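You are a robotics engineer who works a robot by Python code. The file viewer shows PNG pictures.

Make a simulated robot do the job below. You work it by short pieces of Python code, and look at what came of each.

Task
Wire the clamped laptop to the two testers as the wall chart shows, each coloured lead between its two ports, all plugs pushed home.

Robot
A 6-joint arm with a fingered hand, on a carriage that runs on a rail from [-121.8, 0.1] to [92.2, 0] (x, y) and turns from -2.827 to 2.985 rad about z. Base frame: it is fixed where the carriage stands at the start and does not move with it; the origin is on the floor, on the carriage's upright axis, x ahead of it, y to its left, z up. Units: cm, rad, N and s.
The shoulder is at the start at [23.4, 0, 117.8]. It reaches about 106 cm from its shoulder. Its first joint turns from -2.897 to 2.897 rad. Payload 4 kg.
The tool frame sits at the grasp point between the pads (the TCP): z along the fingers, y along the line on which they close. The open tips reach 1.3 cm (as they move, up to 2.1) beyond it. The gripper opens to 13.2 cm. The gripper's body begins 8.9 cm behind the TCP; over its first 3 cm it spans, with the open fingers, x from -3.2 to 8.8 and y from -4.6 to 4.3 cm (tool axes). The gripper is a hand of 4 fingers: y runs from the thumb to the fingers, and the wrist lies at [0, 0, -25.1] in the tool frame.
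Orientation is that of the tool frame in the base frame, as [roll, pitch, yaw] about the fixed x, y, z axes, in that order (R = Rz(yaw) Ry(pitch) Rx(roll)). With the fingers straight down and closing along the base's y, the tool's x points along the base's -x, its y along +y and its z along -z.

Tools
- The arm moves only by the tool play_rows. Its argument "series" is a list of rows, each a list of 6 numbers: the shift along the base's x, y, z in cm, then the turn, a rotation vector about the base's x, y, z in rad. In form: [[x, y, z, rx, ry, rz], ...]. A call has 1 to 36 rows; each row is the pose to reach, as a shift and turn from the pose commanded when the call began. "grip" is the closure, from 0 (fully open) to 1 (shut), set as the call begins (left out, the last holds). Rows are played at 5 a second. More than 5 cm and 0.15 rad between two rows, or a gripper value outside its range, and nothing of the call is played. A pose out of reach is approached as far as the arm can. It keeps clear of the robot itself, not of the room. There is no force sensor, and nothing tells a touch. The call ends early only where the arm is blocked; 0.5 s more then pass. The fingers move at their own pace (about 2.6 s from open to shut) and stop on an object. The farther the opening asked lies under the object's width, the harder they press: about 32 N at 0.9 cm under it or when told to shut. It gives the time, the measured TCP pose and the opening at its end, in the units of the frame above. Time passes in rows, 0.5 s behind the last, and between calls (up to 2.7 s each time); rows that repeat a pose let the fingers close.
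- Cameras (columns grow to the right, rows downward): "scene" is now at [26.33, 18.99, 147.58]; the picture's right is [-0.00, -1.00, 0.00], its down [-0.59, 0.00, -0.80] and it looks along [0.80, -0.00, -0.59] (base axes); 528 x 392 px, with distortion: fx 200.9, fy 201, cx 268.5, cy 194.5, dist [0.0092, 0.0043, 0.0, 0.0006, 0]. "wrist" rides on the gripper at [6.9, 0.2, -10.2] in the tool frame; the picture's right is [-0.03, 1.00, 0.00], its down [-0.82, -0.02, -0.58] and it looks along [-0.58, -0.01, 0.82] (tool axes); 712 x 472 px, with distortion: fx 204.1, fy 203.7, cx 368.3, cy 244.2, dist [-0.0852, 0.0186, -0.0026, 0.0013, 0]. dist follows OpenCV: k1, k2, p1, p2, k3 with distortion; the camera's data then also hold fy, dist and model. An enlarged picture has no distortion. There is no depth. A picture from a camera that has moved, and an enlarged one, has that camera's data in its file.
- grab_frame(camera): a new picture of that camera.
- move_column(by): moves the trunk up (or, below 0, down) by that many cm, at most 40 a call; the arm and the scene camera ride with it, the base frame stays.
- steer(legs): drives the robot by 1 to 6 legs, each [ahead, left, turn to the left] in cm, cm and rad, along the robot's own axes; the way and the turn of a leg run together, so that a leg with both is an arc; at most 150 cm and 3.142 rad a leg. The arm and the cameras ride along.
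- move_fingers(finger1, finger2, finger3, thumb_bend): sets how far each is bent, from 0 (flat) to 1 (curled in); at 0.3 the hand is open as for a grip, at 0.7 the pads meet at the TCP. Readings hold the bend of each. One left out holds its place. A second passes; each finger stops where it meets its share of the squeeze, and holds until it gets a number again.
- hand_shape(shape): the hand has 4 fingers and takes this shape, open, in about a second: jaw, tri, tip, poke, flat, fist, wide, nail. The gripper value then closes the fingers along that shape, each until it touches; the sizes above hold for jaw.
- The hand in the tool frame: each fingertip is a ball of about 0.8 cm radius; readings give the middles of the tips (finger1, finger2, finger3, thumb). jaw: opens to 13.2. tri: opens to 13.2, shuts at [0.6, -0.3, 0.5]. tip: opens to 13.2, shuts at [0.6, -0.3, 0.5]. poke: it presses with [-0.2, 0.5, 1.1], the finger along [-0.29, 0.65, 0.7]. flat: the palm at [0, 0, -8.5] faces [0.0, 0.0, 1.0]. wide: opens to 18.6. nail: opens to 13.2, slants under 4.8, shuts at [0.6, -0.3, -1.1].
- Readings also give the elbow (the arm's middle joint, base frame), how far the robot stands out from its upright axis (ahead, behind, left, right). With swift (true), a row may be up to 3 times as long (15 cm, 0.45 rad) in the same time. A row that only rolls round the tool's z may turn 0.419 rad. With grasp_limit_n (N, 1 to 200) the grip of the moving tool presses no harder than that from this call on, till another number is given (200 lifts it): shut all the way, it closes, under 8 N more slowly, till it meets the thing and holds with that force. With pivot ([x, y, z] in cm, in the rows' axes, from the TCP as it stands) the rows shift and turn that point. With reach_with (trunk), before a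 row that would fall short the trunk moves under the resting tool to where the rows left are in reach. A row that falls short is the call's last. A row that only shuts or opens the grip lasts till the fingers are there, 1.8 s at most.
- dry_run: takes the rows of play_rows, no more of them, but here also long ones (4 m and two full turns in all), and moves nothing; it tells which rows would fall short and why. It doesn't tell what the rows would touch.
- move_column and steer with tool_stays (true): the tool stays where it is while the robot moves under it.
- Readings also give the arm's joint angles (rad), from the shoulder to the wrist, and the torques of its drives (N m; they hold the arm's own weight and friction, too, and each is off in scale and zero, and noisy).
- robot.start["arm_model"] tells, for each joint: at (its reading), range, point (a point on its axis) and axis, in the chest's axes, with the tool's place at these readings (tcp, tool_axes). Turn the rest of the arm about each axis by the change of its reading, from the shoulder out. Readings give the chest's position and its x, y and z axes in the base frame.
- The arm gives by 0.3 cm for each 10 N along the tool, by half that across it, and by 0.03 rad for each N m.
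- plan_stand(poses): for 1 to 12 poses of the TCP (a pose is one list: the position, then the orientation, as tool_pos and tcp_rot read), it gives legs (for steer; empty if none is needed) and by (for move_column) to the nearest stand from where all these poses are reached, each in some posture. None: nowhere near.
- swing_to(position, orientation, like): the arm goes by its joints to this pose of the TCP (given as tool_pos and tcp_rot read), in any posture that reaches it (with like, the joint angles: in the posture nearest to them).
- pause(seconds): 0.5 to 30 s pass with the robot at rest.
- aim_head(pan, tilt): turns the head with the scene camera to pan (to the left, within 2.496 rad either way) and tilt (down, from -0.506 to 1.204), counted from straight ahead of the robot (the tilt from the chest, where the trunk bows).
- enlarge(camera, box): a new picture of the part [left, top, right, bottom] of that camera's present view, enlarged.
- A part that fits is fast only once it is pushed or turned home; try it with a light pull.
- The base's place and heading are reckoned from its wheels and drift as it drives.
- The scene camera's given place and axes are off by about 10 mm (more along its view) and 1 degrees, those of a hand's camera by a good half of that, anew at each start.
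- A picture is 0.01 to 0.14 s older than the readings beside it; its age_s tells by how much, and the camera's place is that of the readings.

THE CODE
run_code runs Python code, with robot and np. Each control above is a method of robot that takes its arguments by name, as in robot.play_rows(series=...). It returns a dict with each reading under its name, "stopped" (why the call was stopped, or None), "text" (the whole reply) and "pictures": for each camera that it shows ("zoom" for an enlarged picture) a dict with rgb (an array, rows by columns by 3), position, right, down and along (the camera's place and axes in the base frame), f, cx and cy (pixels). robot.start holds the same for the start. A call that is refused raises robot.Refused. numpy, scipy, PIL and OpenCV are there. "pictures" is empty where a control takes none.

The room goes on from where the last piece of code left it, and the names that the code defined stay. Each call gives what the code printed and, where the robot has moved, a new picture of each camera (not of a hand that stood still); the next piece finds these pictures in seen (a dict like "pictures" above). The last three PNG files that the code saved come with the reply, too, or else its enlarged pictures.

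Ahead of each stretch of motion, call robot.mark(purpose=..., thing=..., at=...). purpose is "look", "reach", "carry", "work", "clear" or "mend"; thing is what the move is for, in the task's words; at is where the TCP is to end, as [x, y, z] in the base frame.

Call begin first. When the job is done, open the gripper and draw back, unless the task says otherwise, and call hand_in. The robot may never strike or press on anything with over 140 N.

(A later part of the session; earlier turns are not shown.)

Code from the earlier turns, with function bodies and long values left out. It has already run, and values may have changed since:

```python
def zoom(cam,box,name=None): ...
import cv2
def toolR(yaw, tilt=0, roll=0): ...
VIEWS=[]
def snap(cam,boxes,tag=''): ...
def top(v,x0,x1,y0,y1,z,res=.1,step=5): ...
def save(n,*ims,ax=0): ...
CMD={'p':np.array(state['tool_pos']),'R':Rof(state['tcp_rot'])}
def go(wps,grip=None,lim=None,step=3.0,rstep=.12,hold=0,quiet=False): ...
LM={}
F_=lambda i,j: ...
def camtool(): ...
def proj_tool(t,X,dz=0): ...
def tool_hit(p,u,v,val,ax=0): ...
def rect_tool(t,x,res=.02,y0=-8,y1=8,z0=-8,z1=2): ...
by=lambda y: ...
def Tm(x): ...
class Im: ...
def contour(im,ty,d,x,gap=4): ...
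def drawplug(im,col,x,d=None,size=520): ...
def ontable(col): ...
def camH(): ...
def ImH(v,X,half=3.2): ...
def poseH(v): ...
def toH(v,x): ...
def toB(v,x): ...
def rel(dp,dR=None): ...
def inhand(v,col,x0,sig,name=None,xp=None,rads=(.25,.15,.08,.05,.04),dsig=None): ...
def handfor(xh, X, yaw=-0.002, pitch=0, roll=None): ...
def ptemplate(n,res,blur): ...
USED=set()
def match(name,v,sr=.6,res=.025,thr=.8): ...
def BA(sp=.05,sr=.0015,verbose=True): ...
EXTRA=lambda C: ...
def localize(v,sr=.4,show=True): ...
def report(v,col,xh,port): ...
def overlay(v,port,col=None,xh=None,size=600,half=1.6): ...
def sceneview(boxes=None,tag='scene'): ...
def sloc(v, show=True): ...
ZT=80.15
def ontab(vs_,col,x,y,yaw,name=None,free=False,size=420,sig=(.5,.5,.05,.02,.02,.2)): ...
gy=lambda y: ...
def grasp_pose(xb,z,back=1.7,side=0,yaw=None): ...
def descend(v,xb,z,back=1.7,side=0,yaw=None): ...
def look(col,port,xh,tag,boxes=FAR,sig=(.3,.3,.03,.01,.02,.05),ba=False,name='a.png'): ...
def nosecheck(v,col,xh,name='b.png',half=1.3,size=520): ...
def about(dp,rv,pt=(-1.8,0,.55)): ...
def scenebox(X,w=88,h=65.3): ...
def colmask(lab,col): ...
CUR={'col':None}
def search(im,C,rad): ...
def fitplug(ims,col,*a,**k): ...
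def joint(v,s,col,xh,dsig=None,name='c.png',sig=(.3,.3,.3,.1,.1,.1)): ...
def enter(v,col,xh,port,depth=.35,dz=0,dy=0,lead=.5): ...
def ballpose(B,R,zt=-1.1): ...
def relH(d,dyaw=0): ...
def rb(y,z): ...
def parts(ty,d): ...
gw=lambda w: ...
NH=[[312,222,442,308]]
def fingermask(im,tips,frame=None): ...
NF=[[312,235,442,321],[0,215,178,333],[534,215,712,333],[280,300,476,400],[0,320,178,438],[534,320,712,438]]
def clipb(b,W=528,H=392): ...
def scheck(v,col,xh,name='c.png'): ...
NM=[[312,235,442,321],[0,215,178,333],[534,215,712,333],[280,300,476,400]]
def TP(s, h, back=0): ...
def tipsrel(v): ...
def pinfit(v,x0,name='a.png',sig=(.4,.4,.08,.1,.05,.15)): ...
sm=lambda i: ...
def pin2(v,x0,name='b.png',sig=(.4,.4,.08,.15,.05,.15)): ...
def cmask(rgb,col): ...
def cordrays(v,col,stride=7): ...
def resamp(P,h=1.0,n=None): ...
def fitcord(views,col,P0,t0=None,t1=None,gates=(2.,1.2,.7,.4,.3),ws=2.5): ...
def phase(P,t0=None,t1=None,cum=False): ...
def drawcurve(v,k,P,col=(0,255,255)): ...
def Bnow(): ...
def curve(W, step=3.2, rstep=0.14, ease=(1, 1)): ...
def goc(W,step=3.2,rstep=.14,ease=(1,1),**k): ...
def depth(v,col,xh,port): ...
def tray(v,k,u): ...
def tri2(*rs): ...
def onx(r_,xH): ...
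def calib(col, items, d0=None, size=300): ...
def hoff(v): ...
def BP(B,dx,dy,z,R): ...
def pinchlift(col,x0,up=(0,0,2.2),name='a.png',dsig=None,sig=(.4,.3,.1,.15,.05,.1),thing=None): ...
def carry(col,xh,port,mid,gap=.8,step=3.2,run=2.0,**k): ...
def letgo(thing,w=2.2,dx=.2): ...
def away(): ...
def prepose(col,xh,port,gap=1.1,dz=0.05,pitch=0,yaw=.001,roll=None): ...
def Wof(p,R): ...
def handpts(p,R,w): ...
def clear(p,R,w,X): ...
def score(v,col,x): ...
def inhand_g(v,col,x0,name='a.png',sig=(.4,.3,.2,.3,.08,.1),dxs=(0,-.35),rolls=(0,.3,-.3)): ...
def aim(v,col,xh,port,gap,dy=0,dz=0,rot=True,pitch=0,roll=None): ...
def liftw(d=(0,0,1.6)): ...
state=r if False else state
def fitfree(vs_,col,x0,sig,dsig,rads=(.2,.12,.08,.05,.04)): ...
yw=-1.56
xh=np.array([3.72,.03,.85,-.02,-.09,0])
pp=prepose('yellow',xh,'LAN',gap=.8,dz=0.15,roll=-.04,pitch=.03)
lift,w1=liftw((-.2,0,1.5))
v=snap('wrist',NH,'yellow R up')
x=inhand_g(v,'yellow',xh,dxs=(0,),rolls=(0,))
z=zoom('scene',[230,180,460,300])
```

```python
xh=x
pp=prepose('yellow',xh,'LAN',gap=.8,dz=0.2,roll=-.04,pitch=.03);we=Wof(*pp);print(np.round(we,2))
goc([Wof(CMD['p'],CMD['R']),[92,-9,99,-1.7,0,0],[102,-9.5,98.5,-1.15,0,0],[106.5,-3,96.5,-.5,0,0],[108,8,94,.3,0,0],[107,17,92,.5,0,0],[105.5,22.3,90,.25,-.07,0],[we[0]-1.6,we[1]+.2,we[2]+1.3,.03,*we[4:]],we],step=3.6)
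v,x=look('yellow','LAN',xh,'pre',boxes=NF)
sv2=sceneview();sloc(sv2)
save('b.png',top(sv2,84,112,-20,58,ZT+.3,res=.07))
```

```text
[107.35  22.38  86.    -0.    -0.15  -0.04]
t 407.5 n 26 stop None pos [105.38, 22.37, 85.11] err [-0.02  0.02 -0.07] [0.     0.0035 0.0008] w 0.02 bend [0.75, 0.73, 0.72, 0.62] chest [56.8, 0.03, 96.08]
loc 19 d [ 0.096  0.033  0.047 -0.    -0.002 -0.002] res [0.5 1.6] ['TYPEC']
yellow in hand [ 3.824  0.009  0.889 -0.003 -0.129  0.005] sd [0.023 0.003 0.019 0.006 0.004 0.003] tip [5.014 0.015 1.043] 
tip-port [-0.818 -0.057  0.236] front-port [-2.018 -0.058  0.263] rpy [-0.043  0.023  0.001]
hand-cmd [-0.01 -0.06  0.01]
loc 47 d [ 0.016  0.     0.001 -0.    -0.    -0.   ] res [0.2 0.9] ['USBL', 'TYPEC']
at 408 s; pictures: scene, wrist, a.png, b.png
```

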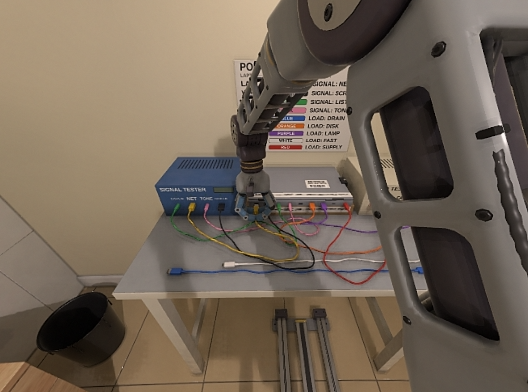

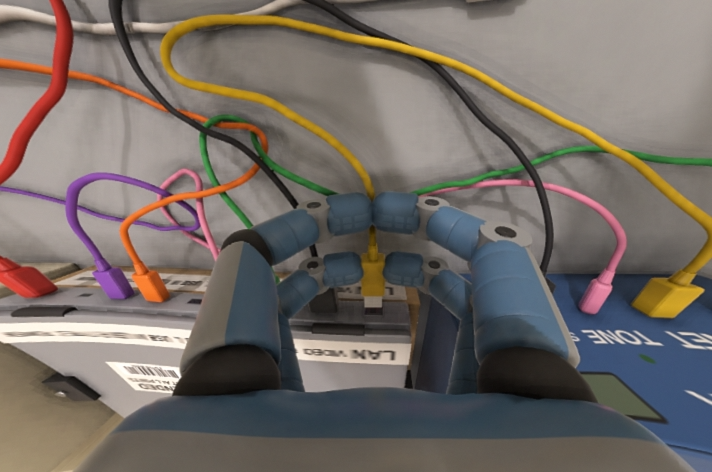

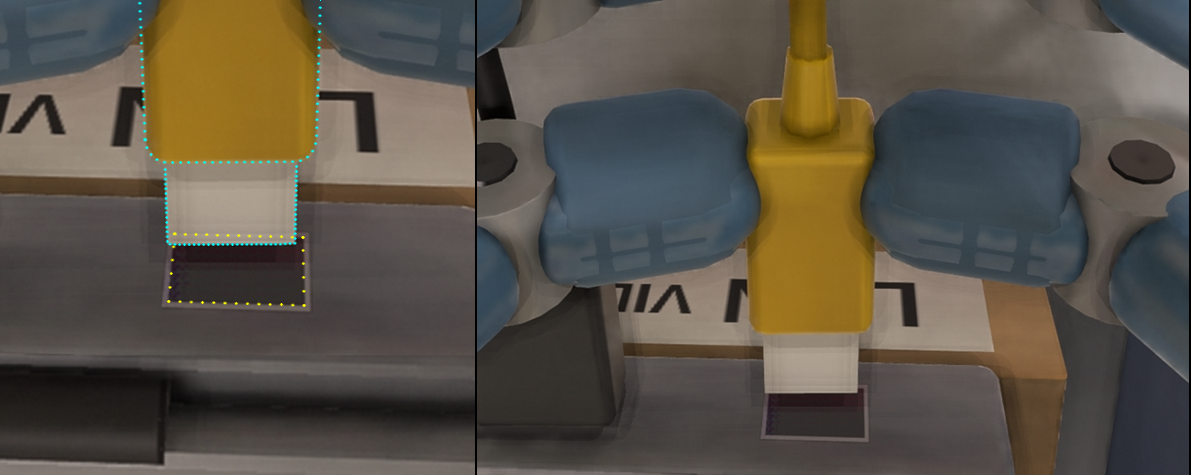

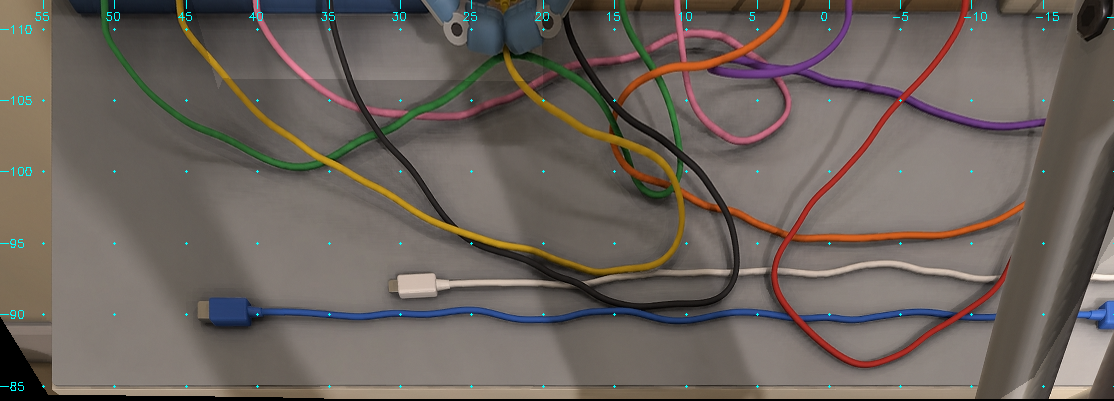

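```python
xh=x
robot.mark(purpose='work',thing='yellow lead plug into LAN',at=(CMD['p']+[2.0,.05,-.2]).tolist())
w=aim(v,'yellow',xh,'LAN',.15,dy=0,dz=0.02,pitch=.035,roll=-.05); print(w[0]-CMD['p'])
go([w+(.4,)])
v,x=look('yellow','LAN',xh,'mouth',boxes=NM)
```

```text
[ 0.6650089   0.05298437 -0.1554034 ]
t 408.2 n 2 stop None pos [105.87, 22.43, 85.04] err [-0.2   0.03  0.02] [-0.0016  0.0018  0.0017] w 0.02 bend [0.75, 0.73, 0.72, 0.62] chest [56.79, 0.03, 96.08]
loc 5 d [-0.093  0.022  0.005 -0.    -0.001 -0.   ] res [0.1 0.2] ['TYPEC']
yellow in hand [ 3.802  0.013  0.905 -0.004 -0.127  0.004] sd [0.023 0.003 0.019 0.006 0.004 0.003] tip [4.993 0.018 1.057] 
tip-port [-0.224  0.072  0.061] front-port [-1.423  0.073  0.103] rpy [-0.053  0.035 -0.001]
hand-cmd [-0.06  0.01  0.02]
at 408 s; pictures: scene, wrist, a.png
```

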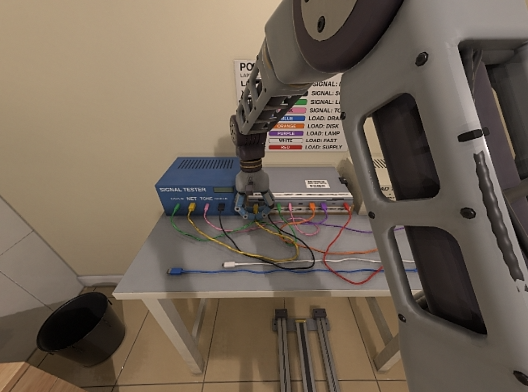

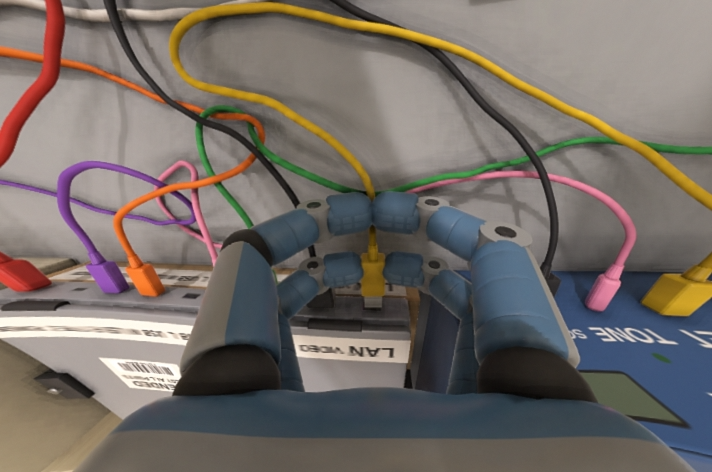

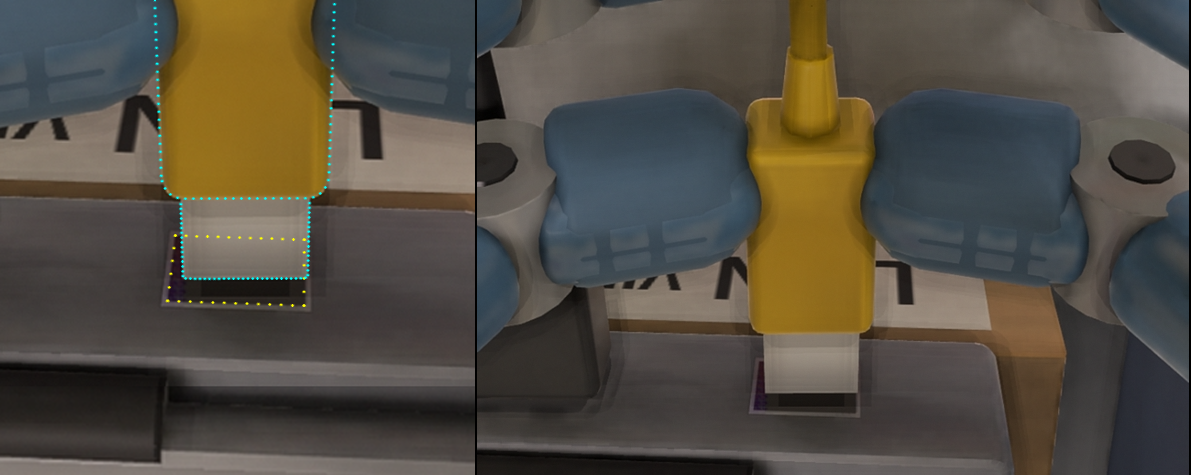

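```python
xh=x
CUR['nonose']=True
go([rel([.15,-.06,-.04])+(.3,),rel([.42,-.06,-.04])+(.3,),rel([.8,-.06,-.05])+(.45,)])
v,x=look('yellow','LAN',xh,'in',boxes=NM);print(depth(v,'yellow',x,'LAN'))
```

```text
t 409.1 n 3 stop None pos [106.51, 22.37, 85.05] err [-0.36  0.03  0.08] [-0.0026 -0.0002  0.0039] w 0.02 bend [0.75, 0.73, 0.72, 0.62] chest [56.74, 0.19, 96.05]
loc 11 d [-0.05   0.006 -0.058  0.001 -0.001 -0.002] res [0.5 1.2] ['TYPEC']
yellow in hand [ 3.67   0.005  0.941 -0.002 -0.142 -0.004] sd [0.021 0.007 0.014 0.008 0.016 0.005] tip [ 4.858 -0.001  1.112] 
tip-port [ 0.248 -0.008  0.191] front-port [-0.952  0.     0.213] rpy [-0.053  0.018 -0.007]
hand-cmd [-0.27  0.    0.12]
-0.718
at 409 s; pictures: scene, wrist, a.png
```

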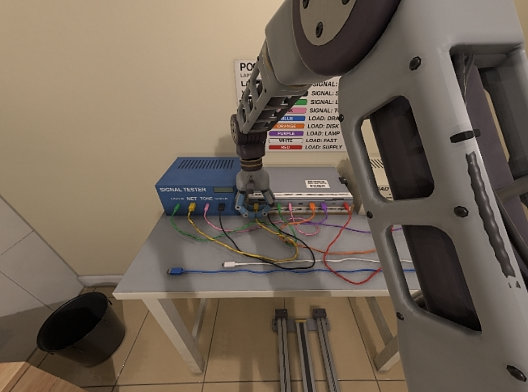

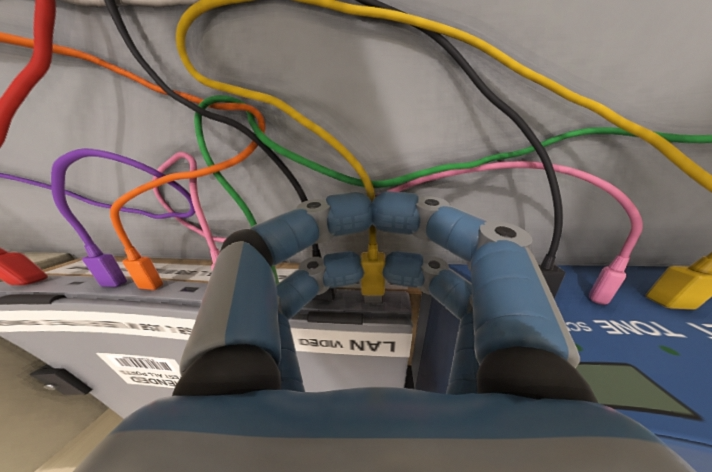

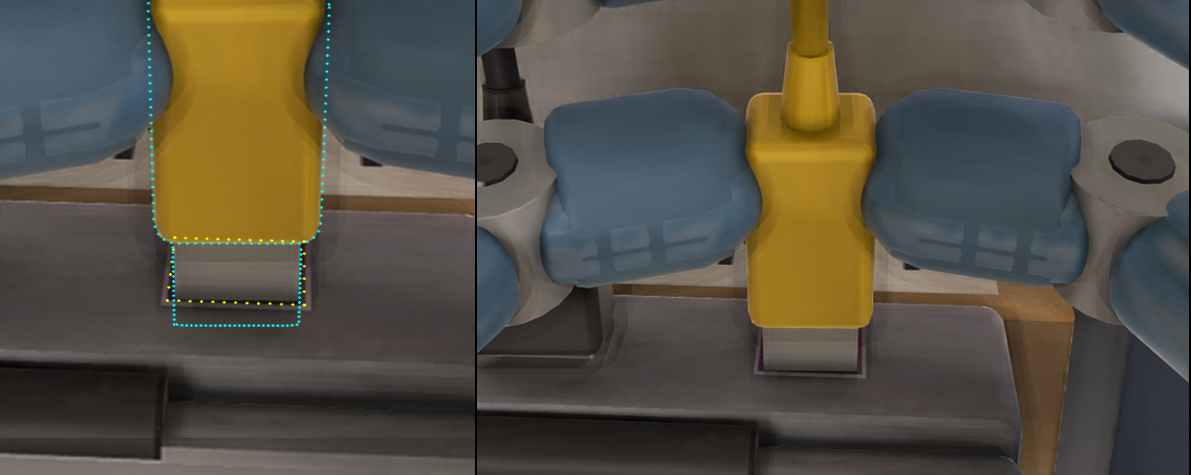

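```python
xh=x
go([rel([.1,0,-.04])+(.35,),rel([.7,0,-.06])+(.35,),rel([1.3,0,-.08])+(.35,)],grip=1.0,lim=32,hold=1)
v,x=look('yellow','LAN',xh,'push',boxes=NM);print(depth(v,'yellow',xh,'LAN'),depth(v,'yellow',x,'LAN'))
```

```text
t 410.4 n 6 stop None pos [107.46, 22.43, 84.94] err [-0.71  0.09  0.05] [-0.0045  0.0009  0.0002] w 0.02 bend [0.77, 0.73, 0.72, 0.84] chest [56.72, 0.18, 96.06]
loc 16 d [ 0.01   0.048  0.031 -0.     0.    -0.   ] res [0.4 1.4] ['TYPEC']
yellow in hand [ 3.625 -0.001  0.968 -0.    -0.159 -0.013] sd [0.019 0.007 0.014 0.008 0.016 0.005] tip [ 4.809 -0.017  1.158] 
tip-port [ 1.103 -0.014  0.172] front-port [-0.096  0.008  0.171] rpy [-0.055 -0.001 -0.018]
hand-cmd [-0.67  0.03  0.12]
0.095 0.091
at 410 s; pictures: scene, wrist, a.png
```

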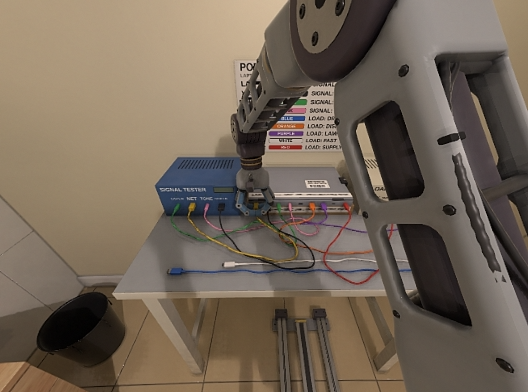

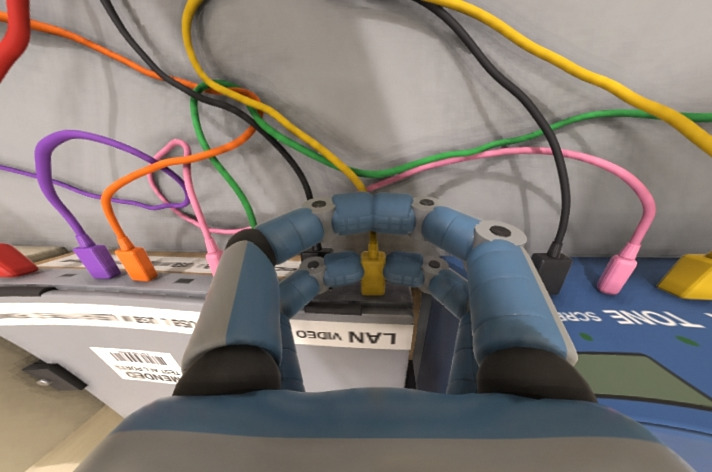

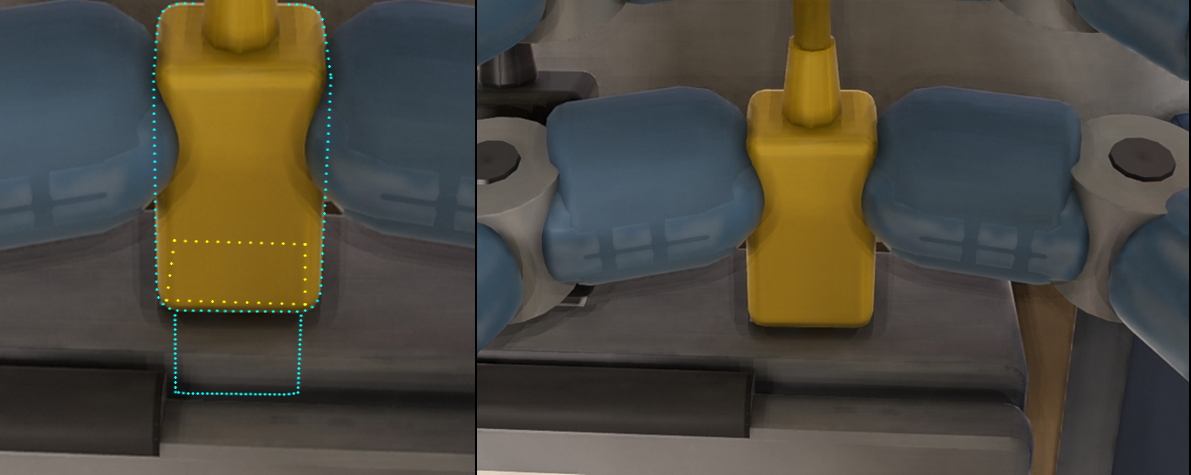

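```python
xh=x
go([rel([-1.0,0,0])+(.55,)])
v,x=look('yellow','LAN',xh,'pull',boxes=NM);print(depth(v,'yellow',x,'LAN'))
z=zoom('wrist',[300,240,360,305]);z2=zoom('scene',[240,192,300,222])
save('b.png',z['rgb'],z2['rgb'],ax=1)
```

```text
t 411.1 n 2 stop None pos [107.41, 22.42, 84.98] err [0.24 0.08 0.09] [-0.0046 -0.0081  0.0022] w 0.02 bend [0.77, 0.73, 0.72, 0.84] chest [56.93, 0.19, 95.91]
loc 16 d [-0.109  0.06  -0.025 -0.001 -0.002  0.   ] res [0.4 1.4] ['TYPEC']
yellow in hand [ 3.68   0.016  0.948 -0.001 -0.169 -0.004] sd [0.018 0.008 0.013 0.009 0.016 0.005] tip [4.863 0.011 1.15 ] 
tip-port [1.107 0.003 0.219] front-port [-0.092  0.011  0.199] rpy [-0.052 -0.017 -0.007]
hand-cmd [0.28 0.01 0.15]
0.127
at 411 s; pictures: scene, wrist, a.png, b.png
```

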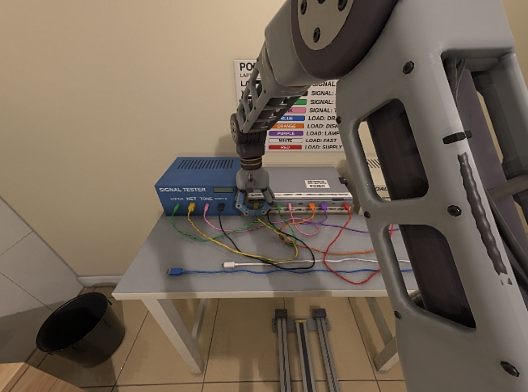

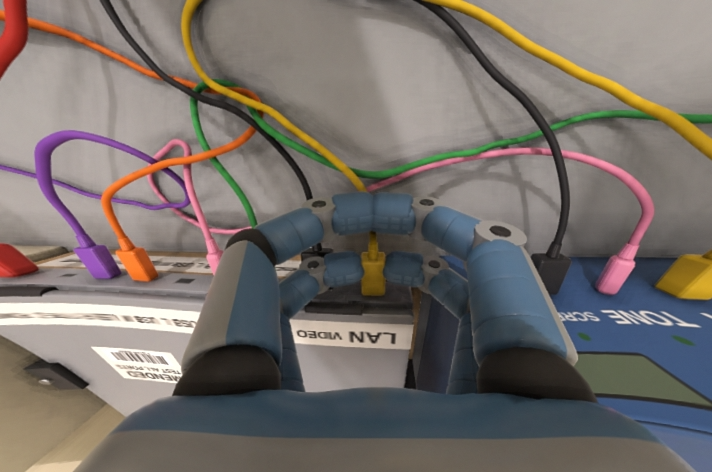

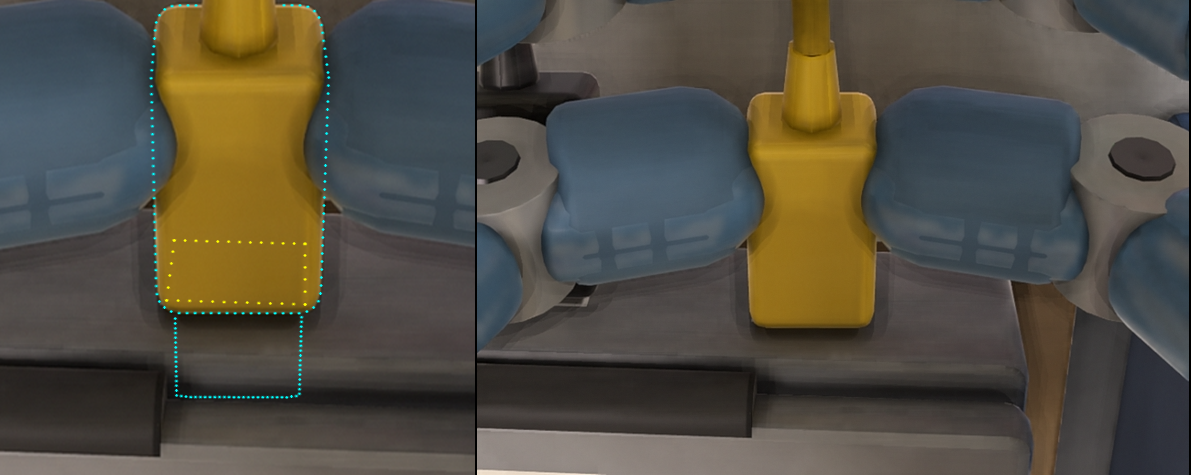

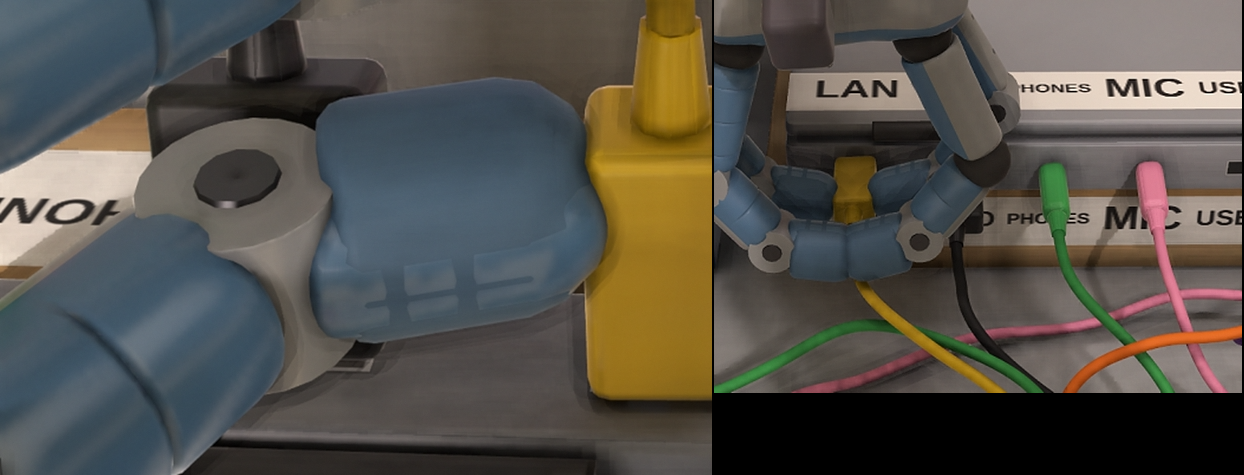

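```python
USED.add('LAN');CUR['nonose']=False
robot.mark(purpose='clear',thing='yellow lead plug in LAN',at=(CMD['p']+[-1.5,0,3]).tolist())
go([rel([.25,.05,.05])],grip=gw(1.85),hold=2)
w0=Wof(CMD['p'],CMD['R'])
goc([w0,[w0[0]-.3,w0[1],w0[2]+1.6,*w0[3:]],[w0[0]-2.0,20.5,w0[2]+3.2,0,-.1,0]],step=2.5)
v=snap('wrist',[[300,235,430,321],[0,215,178,333],[534,215,712,333],[280,300,476,400],[170,240,300,326]],'VIDEO check');localize(v)
z2=zoom('scene',[240,192,300,222])
save('b.png',v['tiles'][0]['rgb'],z2['rgb'],ax=1)
```

```text
t 412.2 n 3 stop None pos [107.21, 22.45, 84.93] err [-0.21  0.06 -0.01] [-0.0026 -0.0022  0.0029] w 1.78 bend [0.7, 0.7, 0.7, 0.54] chest [56.79, 0.07, 95.88]
t 413.5 n 4 stop None pos [105.24, 20.48, 87.85] err [-0.23 -0.02 -0.17] [-0.0066  0.001  -0.0009] w 1.88 bend [0.7, 0.7, 0.7, 0.55] chest [56.8, 0.06, 95.88]
loc 21 d [ 0.058  0.086 -0.099 -0.002 -0.    -0.001] res [0.4 1.2] ['TYPEC']
at 413 s; pictures: scene, wrist, b.png
```

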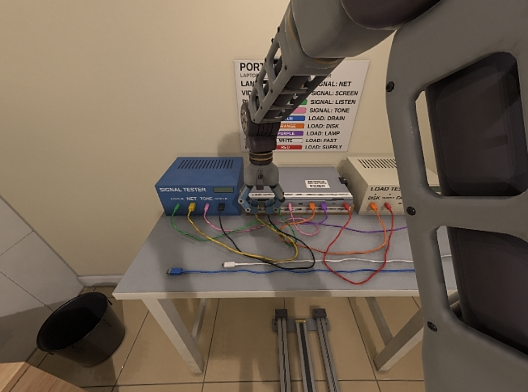

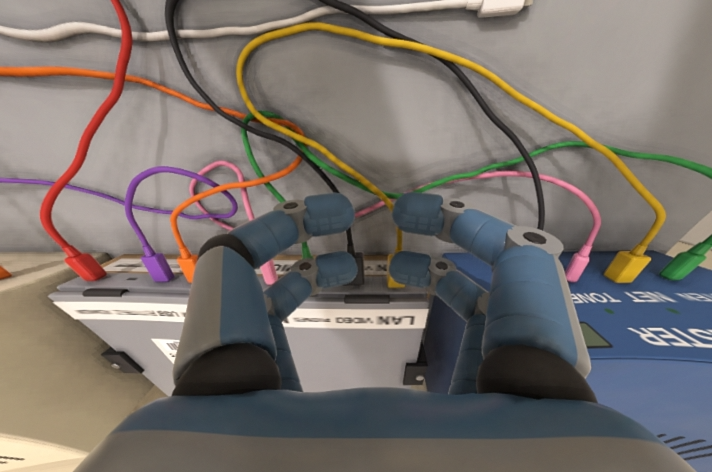

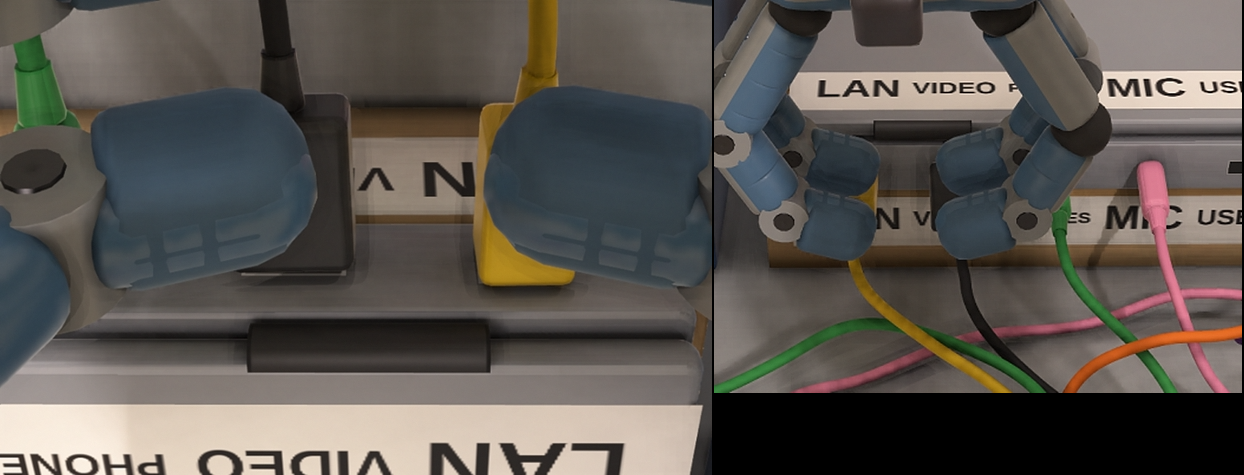

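```python
sc=[u for u in VIEWS[197:] if u['cam']=='scene'];print([u['id'] for u in sc])
def seat(vs_,col,port,name=None,x0=None,sig=(.25,.06,.06,.05,.12,.08)):
    CUR['nonose']=True;P=LM[port]['X']
    ims=[Im(u,P+[-1.3,0,0],half=2.6) for u in vs_]
    xx,dd,sd=fitplug(ims,col,np.r_[P,0,0,0] if x0 is None else x0,sig,rads=(.3,.2,.12,.08,.06));CUR['nonose']=False
    print(port,'front-port',(xx[:3]-P).round(2),'rpy',xx[3:].round(3),'sd',sd[:6].round(2))
    return xx,[drawplug(i,col,xx,size=300) for i in ims]
out=[]
for u in sc:
    im=Im(u,LM['VIDEO']['X']+[-1.3,0,0],half=5.0);out.append(cv2.resize(im.rgb,(360,360),interpolation=cv2.INTER_CUBIC))
save('a.png',*out[1:],ax=1)
```

```text
[198, 206, 208, 212, 216, 223]
at 413 s; pictures: a.png
```

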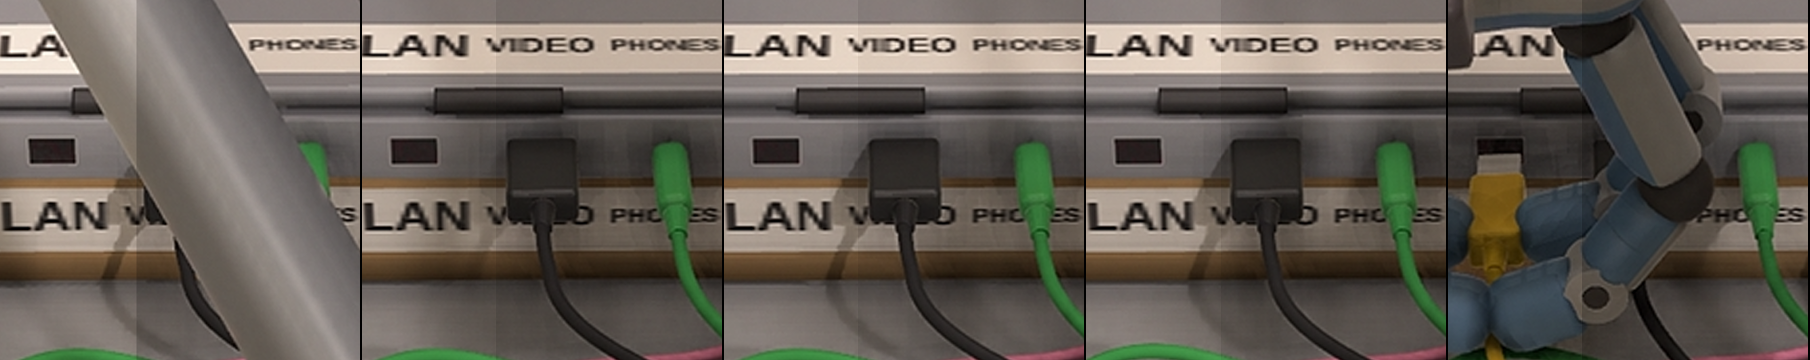

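```python
WIRE={'LISTEN':'green','NET':'yellow','TONE':'pink','SCREEN':'black','LAN':'yellow','VIDEO':'black','PHONES':'green','MIC':'pink','USBL':'blue','USBM':'orange','USBR':'purple','TYPEC':'white','POWER':'red','DISK':'orange','SUPPLY':'red','FAST':'white','LAMP':'purple','DRAIN':'blue'}
out=[]
for p_ in ['LISTEN','NET','TONE','SCREEN','VIDEO','PHONES','MIC','USBM','USBR','POWER']:
    xx,im_=seat([VIEWS[212]],WIRE[p_],p_,sig=(.25,.03,.03,.05,.12,.08));out+=im_
save('a.png',np.concatenate(out[:5],1),np.concatenate(out[5:],1))
out=[]
for i in (222,224,225):
    print(VIEWS[i]['tag']);im=Im(VIEWS[i],LM['VIDEO']['X']+[-1,0,0],half=2.5);CUR['nonose']=True
    out.append(drawplug(im,'black',np.r_[LM['VIDEO']['X'],0,0,0],size=400))
im=Im(v,LM['VIDEO']['X']+[-1,0,0],half=2.5);out.append(drawplug(im,'black',np.r_[LM['VIDEO']['X'],0,0,0],size=400));CUR['nonose']=False
save('b.png',*out,ax=1)
```

```text
LISTEN front-port [-0.03  0.01  0.  ] rpy [ 0.012 -0.035 -0.036] sd [0.04 0.02 0.03 0.04 0.02 0.01]
NET front-port [ 0.07 -0.01  0.  ] rpy [-0.015 -0.061 -0.03 ] sd [0.04 0.02 0.03 0.02 0.01 0.01]
TONE front-port [0.04 0.   0.  ] rpy [ 0.007 -0.019  0.014] sd [0.05 0.02 0.03 0.05 0.03 0.02]
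SCREEN front-port [-0.06 -0.   -0.  ] rpy [ 0.009 -0.027  0.027] sd [0.04 0.03 0.03 0.02 0.01 0.01]
VIDEO front-port [-0.   -0.01 -0.  ] rpy [-0.001 -0.022  0.007] sd [0.04 0.01 0.03 0.01 0.01 0.01]
PHONES front-port [-0.04 -0.   -0.  ] rpy [-0.01  -0.007  0.012] sd [0.07 0.02 0.03 0.05 0.09 0.01]
MIC front-port [-0.01  0.01 -0.  ] rpy [-0.034  0.003 -0.009] sd [0.05 0.01 0.03 0.04 0.03 0.01]
USBM front-port [-0.02  0.02 -0.01] rpy [-0.018  0.014 -0.048] sd [0.04 0.01 0.03 0.02 0.01 0.01]
USBR front-port [-0.08  0.01 -0.01] rpy [-0.008 -0.047  0.021] sd [0.04 0.02 0.03 0.02 0.01 0.01]
POWER front-port [-0.04 -0.01  0.01] rpy [-0.01   0.016  0.018] sd [0.04 0.02 0.03 0.04 0.02 0.01]
LAN pre
LAN mouth
LAN in
at 413 s; pictures: a.png, b.png
```

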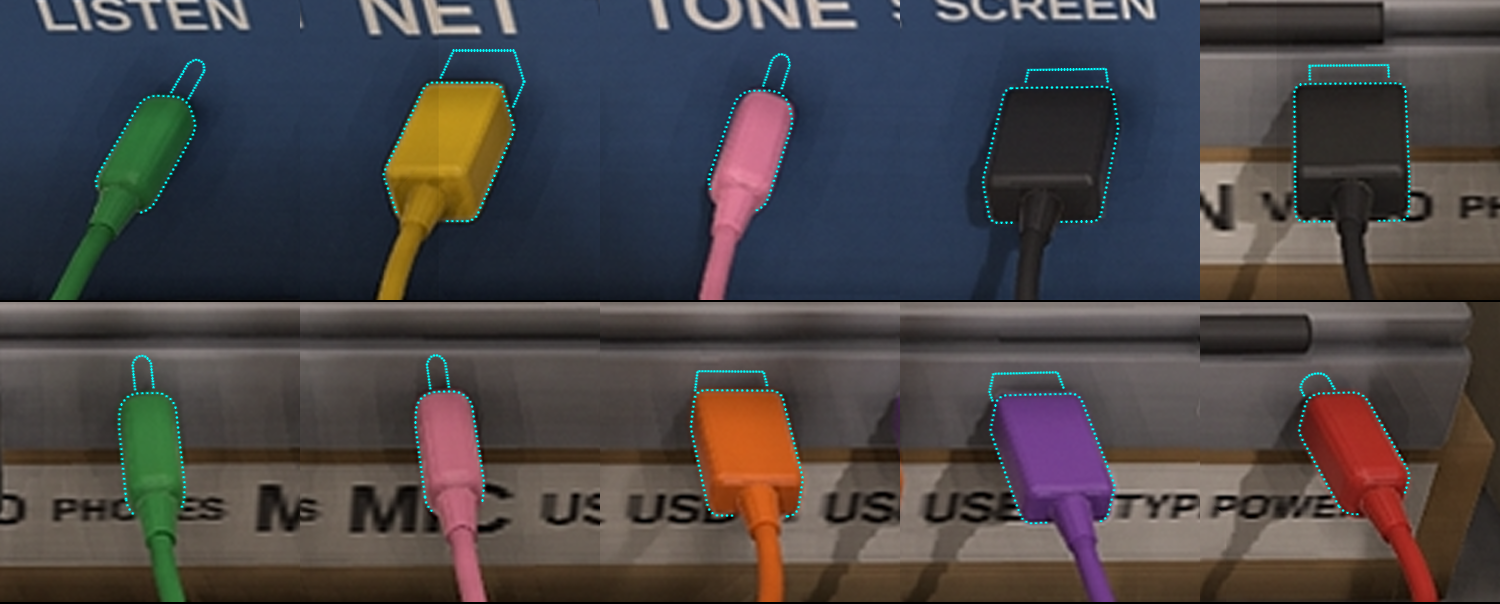

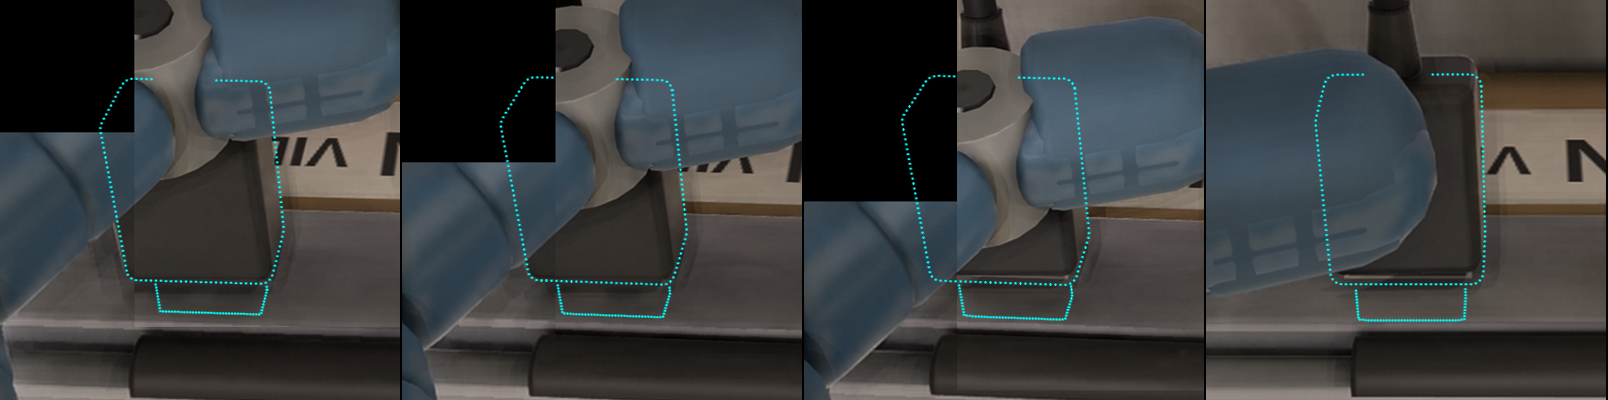

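```python
P=LM['VIDEO']['X'];o=hoff(v);print(o)
robot.mark(purpose='mend',thing='black lead plug in VIDEO',at=[106.2,18.76,84.0])
Rp=toolR(.04,.2,0)
goc([Wof(CMD['p'],CMD['R']),[106.7,P[1]+.1,87.6,.03,.12,0],[106.9,P[1]-.03,85.5,.04,.2,0]],step=1.6,grip=gw(.85))
v=snap('wrist',NM,'VIDEO behind');localize(v);p_,R_=poseH(v);print(p_+R_@np.array([1.8,0,1.1])-P,state['fingertips'])
save('b.png',v['tiles'][0]['rgb'],zoom('scene',[240,192,300,222])['rgb'],ax=1)
```

```text
[0.09682675 0.08600876 0.        ]
t 415.1 n 6 stop None pos [105.26, 18.73, 84.0] err [-0.1   0.06 -0.06] [-0.0016  0.0019 -0.0027] w 0.81 bend [0.73, 0.73, 0.73, 0.58] chest [56.8, 0.06, 95.88]
loc 14 d [ 0.034 -0.022 -0.033  0.001  0.001 -0.002] res [0.3 1.7] ['TYPEC']
[-4.46308853 -0.02970244  0.32929716] [[1.82, 1.17, -1.04], [-1.76, 1.25, -1.12], [-1.86, -1.18, -1.16], [1.72, -1.12, -1.14]]
at 415 s; pictures: scene, wrist, b.png
```

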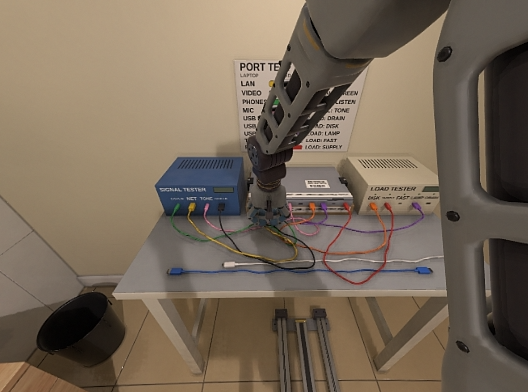

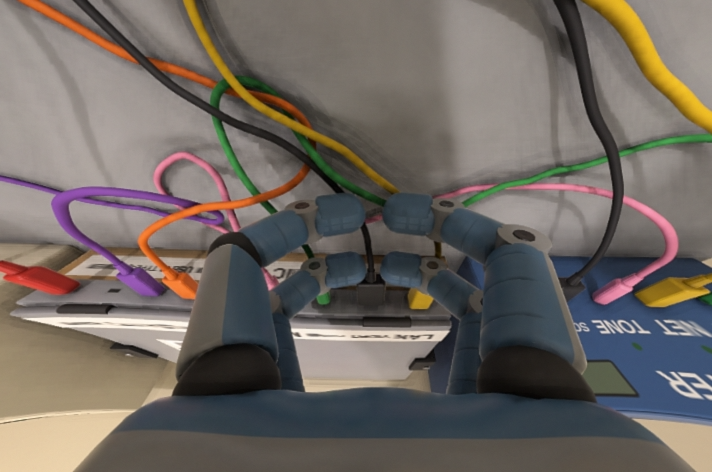

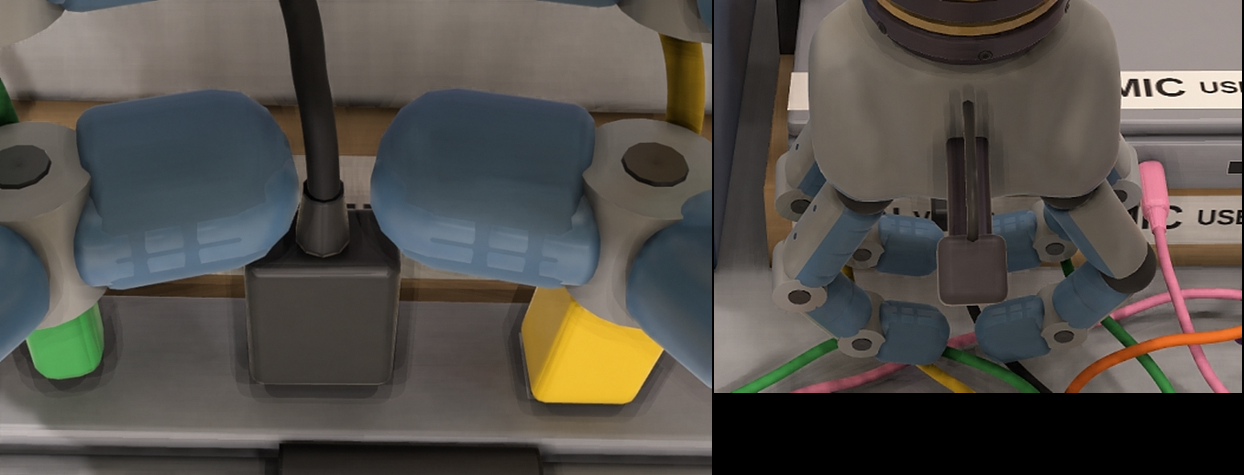

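```python
xx,im_=seat([v],'black','VIDEO',x0=np.r_[P-[.2,0,0],0,-.05,0],sig=(.25,.03,.03,.05,.12,.08))
robot.mark(purpose='work',thing='black lead plug in VIDEO',at=(CMD['p']+[1,-.1,-.1]).tolist())
go([rel([.4,-.09,-.1])+(.45,),rel([1.6,-.09,-.12])+(.35,)],hold=1)
v=snap('wrist',NM,'VIDEO repush');localize(v);p_,R_=poseH(v);print(p_+R_@np.array([1.8,0,1.1])-P,p_-CMD['p'],state['fingertips'])
CUR['nonose']=True
im=Im(v,P+[-1.3,0,0],half=2.8)
save('b.png',v['tiles'][0]['rgb'],drawplug(im,'black',np.r_[P,0,0,0],size=470),ax=1);CUR['nonose']=False
```

```text
VIDEO front-port [-0.19 -0.02  0.02] rpy [-0.001 -0.09   0.024] sd [0.04 0.01 0.02 0.01 0.01 0.  ]
t 416.9 n 6 stop None pos [106.45, 18.56, 84.1] err [-0.51 -0.02  0.16] [-0.0035 -0.0001 -0.0041] w 0.82 bend [0.73, 0.72, 0.73, 0.58] chest [56.75, 0.06, 95.89]
loc 17 d [-0.023  0.021  0.009  0.    -0.001  0.   ] res [0.6 1.5] ['TYPEC']
[-3.36032893 -0.1186944   0.4173209 ] [-0.53144494  0.00626185  0.25555443] [[1.82, 1.17, -1.04], [-1.75, 1.14, -1.03], [-1.86, -1.18, -1.16], [1.72, -1.12, -1.14]]
at 417 s; pictures: scene, wrist, b.png
```

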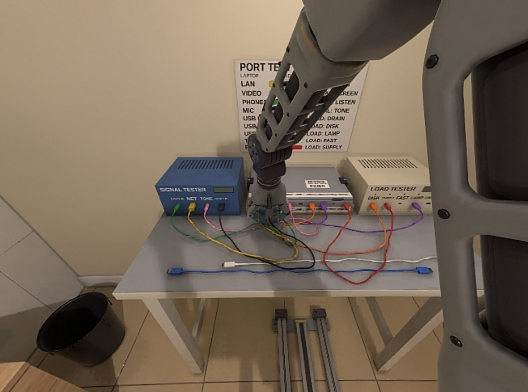

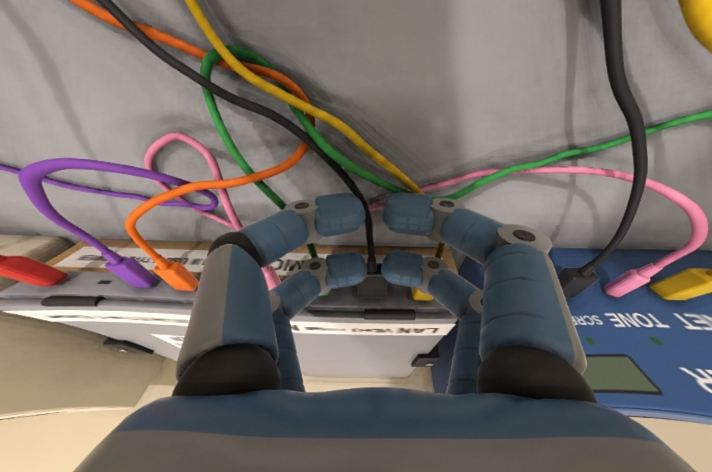

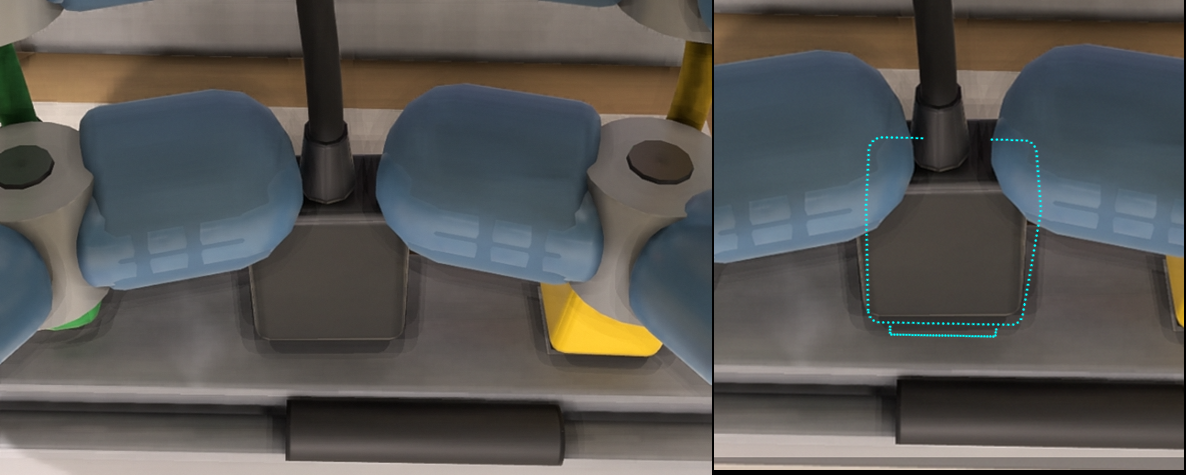

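```python
xx,im_=seat([v],'black','VIDEO',x0=np.r_[P-[.2,0,0],0,-.05,0],sig=(.25,.03,.03,.05,.12,.08))
sv2=sceneview([[240,192,300,222],[200,185,288,250],[280,185,368,250]]);
zz=[zoom('wrist',b)['rgb'] for b in ([290,245,360,305],[385,245,455,305])]
save('a.png',*zz,ax=1);save('b.png',sv2['tiles'][0]['rgb'],im_[0],ax=1)
print(state['joint torques'])
```

```text
VIDEO front-port [-0.23 -0.04  0.05] rpy [-0.002 -0.072  0.043] sd [0.04 0.01 0.02 0.01 0.01 0.01]
[1.84, -17.11, 0.18, -9.74, -0.72, -2.79, -0.22]
at 417 s; pictures: a.png, b.png
```

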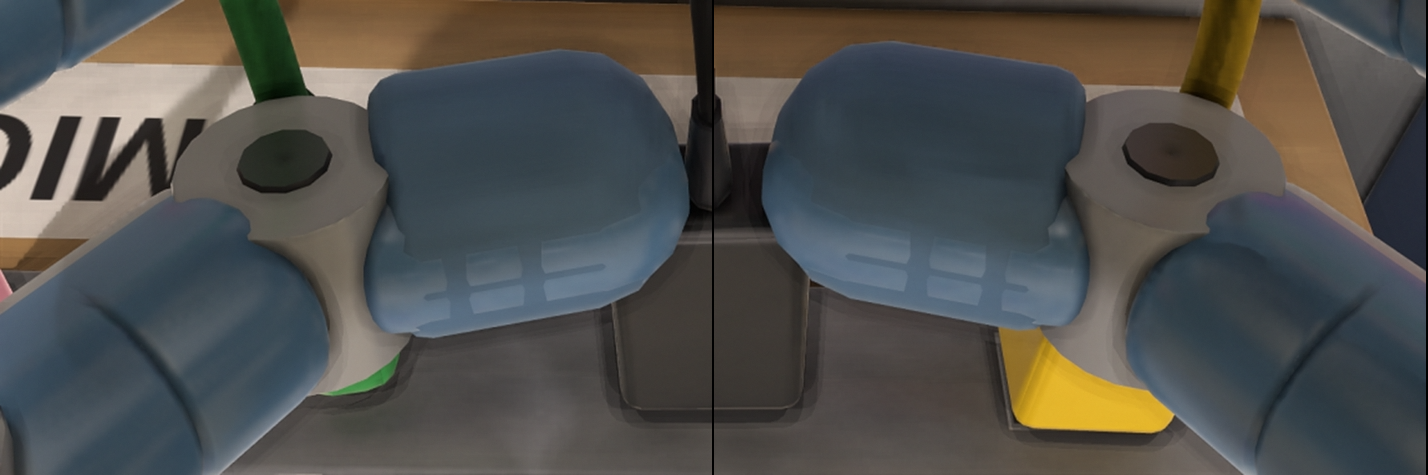

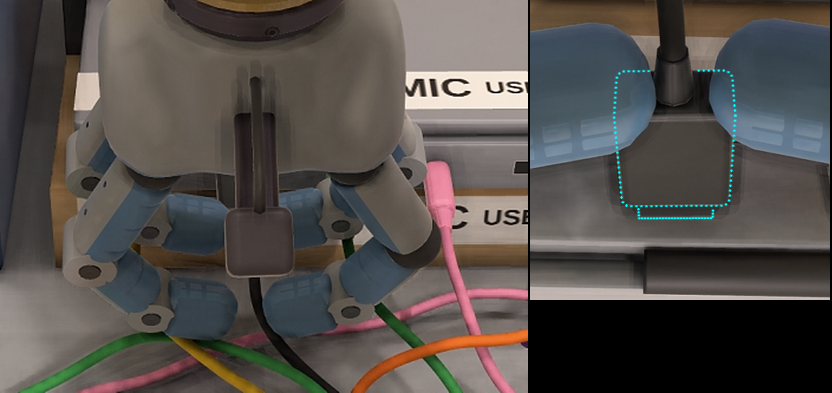

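```python
go([rel([.42,.04,0])+(.22,)],hold=1)
v=snap('wrist',NM,'VIDEO repush');localize(v);p_,R_=poseH(v);print(p_+R_@np.array([1.8,0,1.1])-P,p_-CMD['p'],state['fingertips'],state['joint torques'])
xx,im_=seat([v],'black','VIDEO',x0=np.r_[P-[.1,0,0],0,-.03,0],sig=(.25,.03,.03,.05,.12,.08))
CUR['nonose']=True
im=Im(v,P+[-1.3,0,0],half=2.8)
save('b.png',v['tiles'][0]['rgb'],drawplug(im,'black',np.r_[P,0,0,0],size=470),ax=1);CUR['nonose']=False
```

```text
t 417.8 n 3 stop None pos [106.42, 18.58, 84.12] err [-0.96 -0.04  0.18] [-0.0045  0.0008 -0.0043] w 0.85 bend [0.73, 0.72, 0.73, 0.58] chest [56.71, 0.03, 96.0]
loc 17 d [-0.067 -0.022 -0.11  -0.    -0.001  0.001] res [0.5 1.6] ['TYPEC']
[-3.29147911 -0.101325    0.4435231 ] [-0.88586343 -0.01865006  0.28534928] [[1.82, 1.17, -1.04], [-1.78, 1.25, -1.09], [-1.86, -1.18, -1.16], [1.72, -1.12, -1.14]] [2.84, -17.96, 0.0, -13.45, -1.32, -4.55, -0.18]
VIDEO front-port [-0.14 -0.03  0.04] rpy [ 0.01  -0.047  0.028] sd [0.05 0.01 0.02 0.01 0.01 0.01]
at 418 s; pictures: scene, wrist, b.png
```

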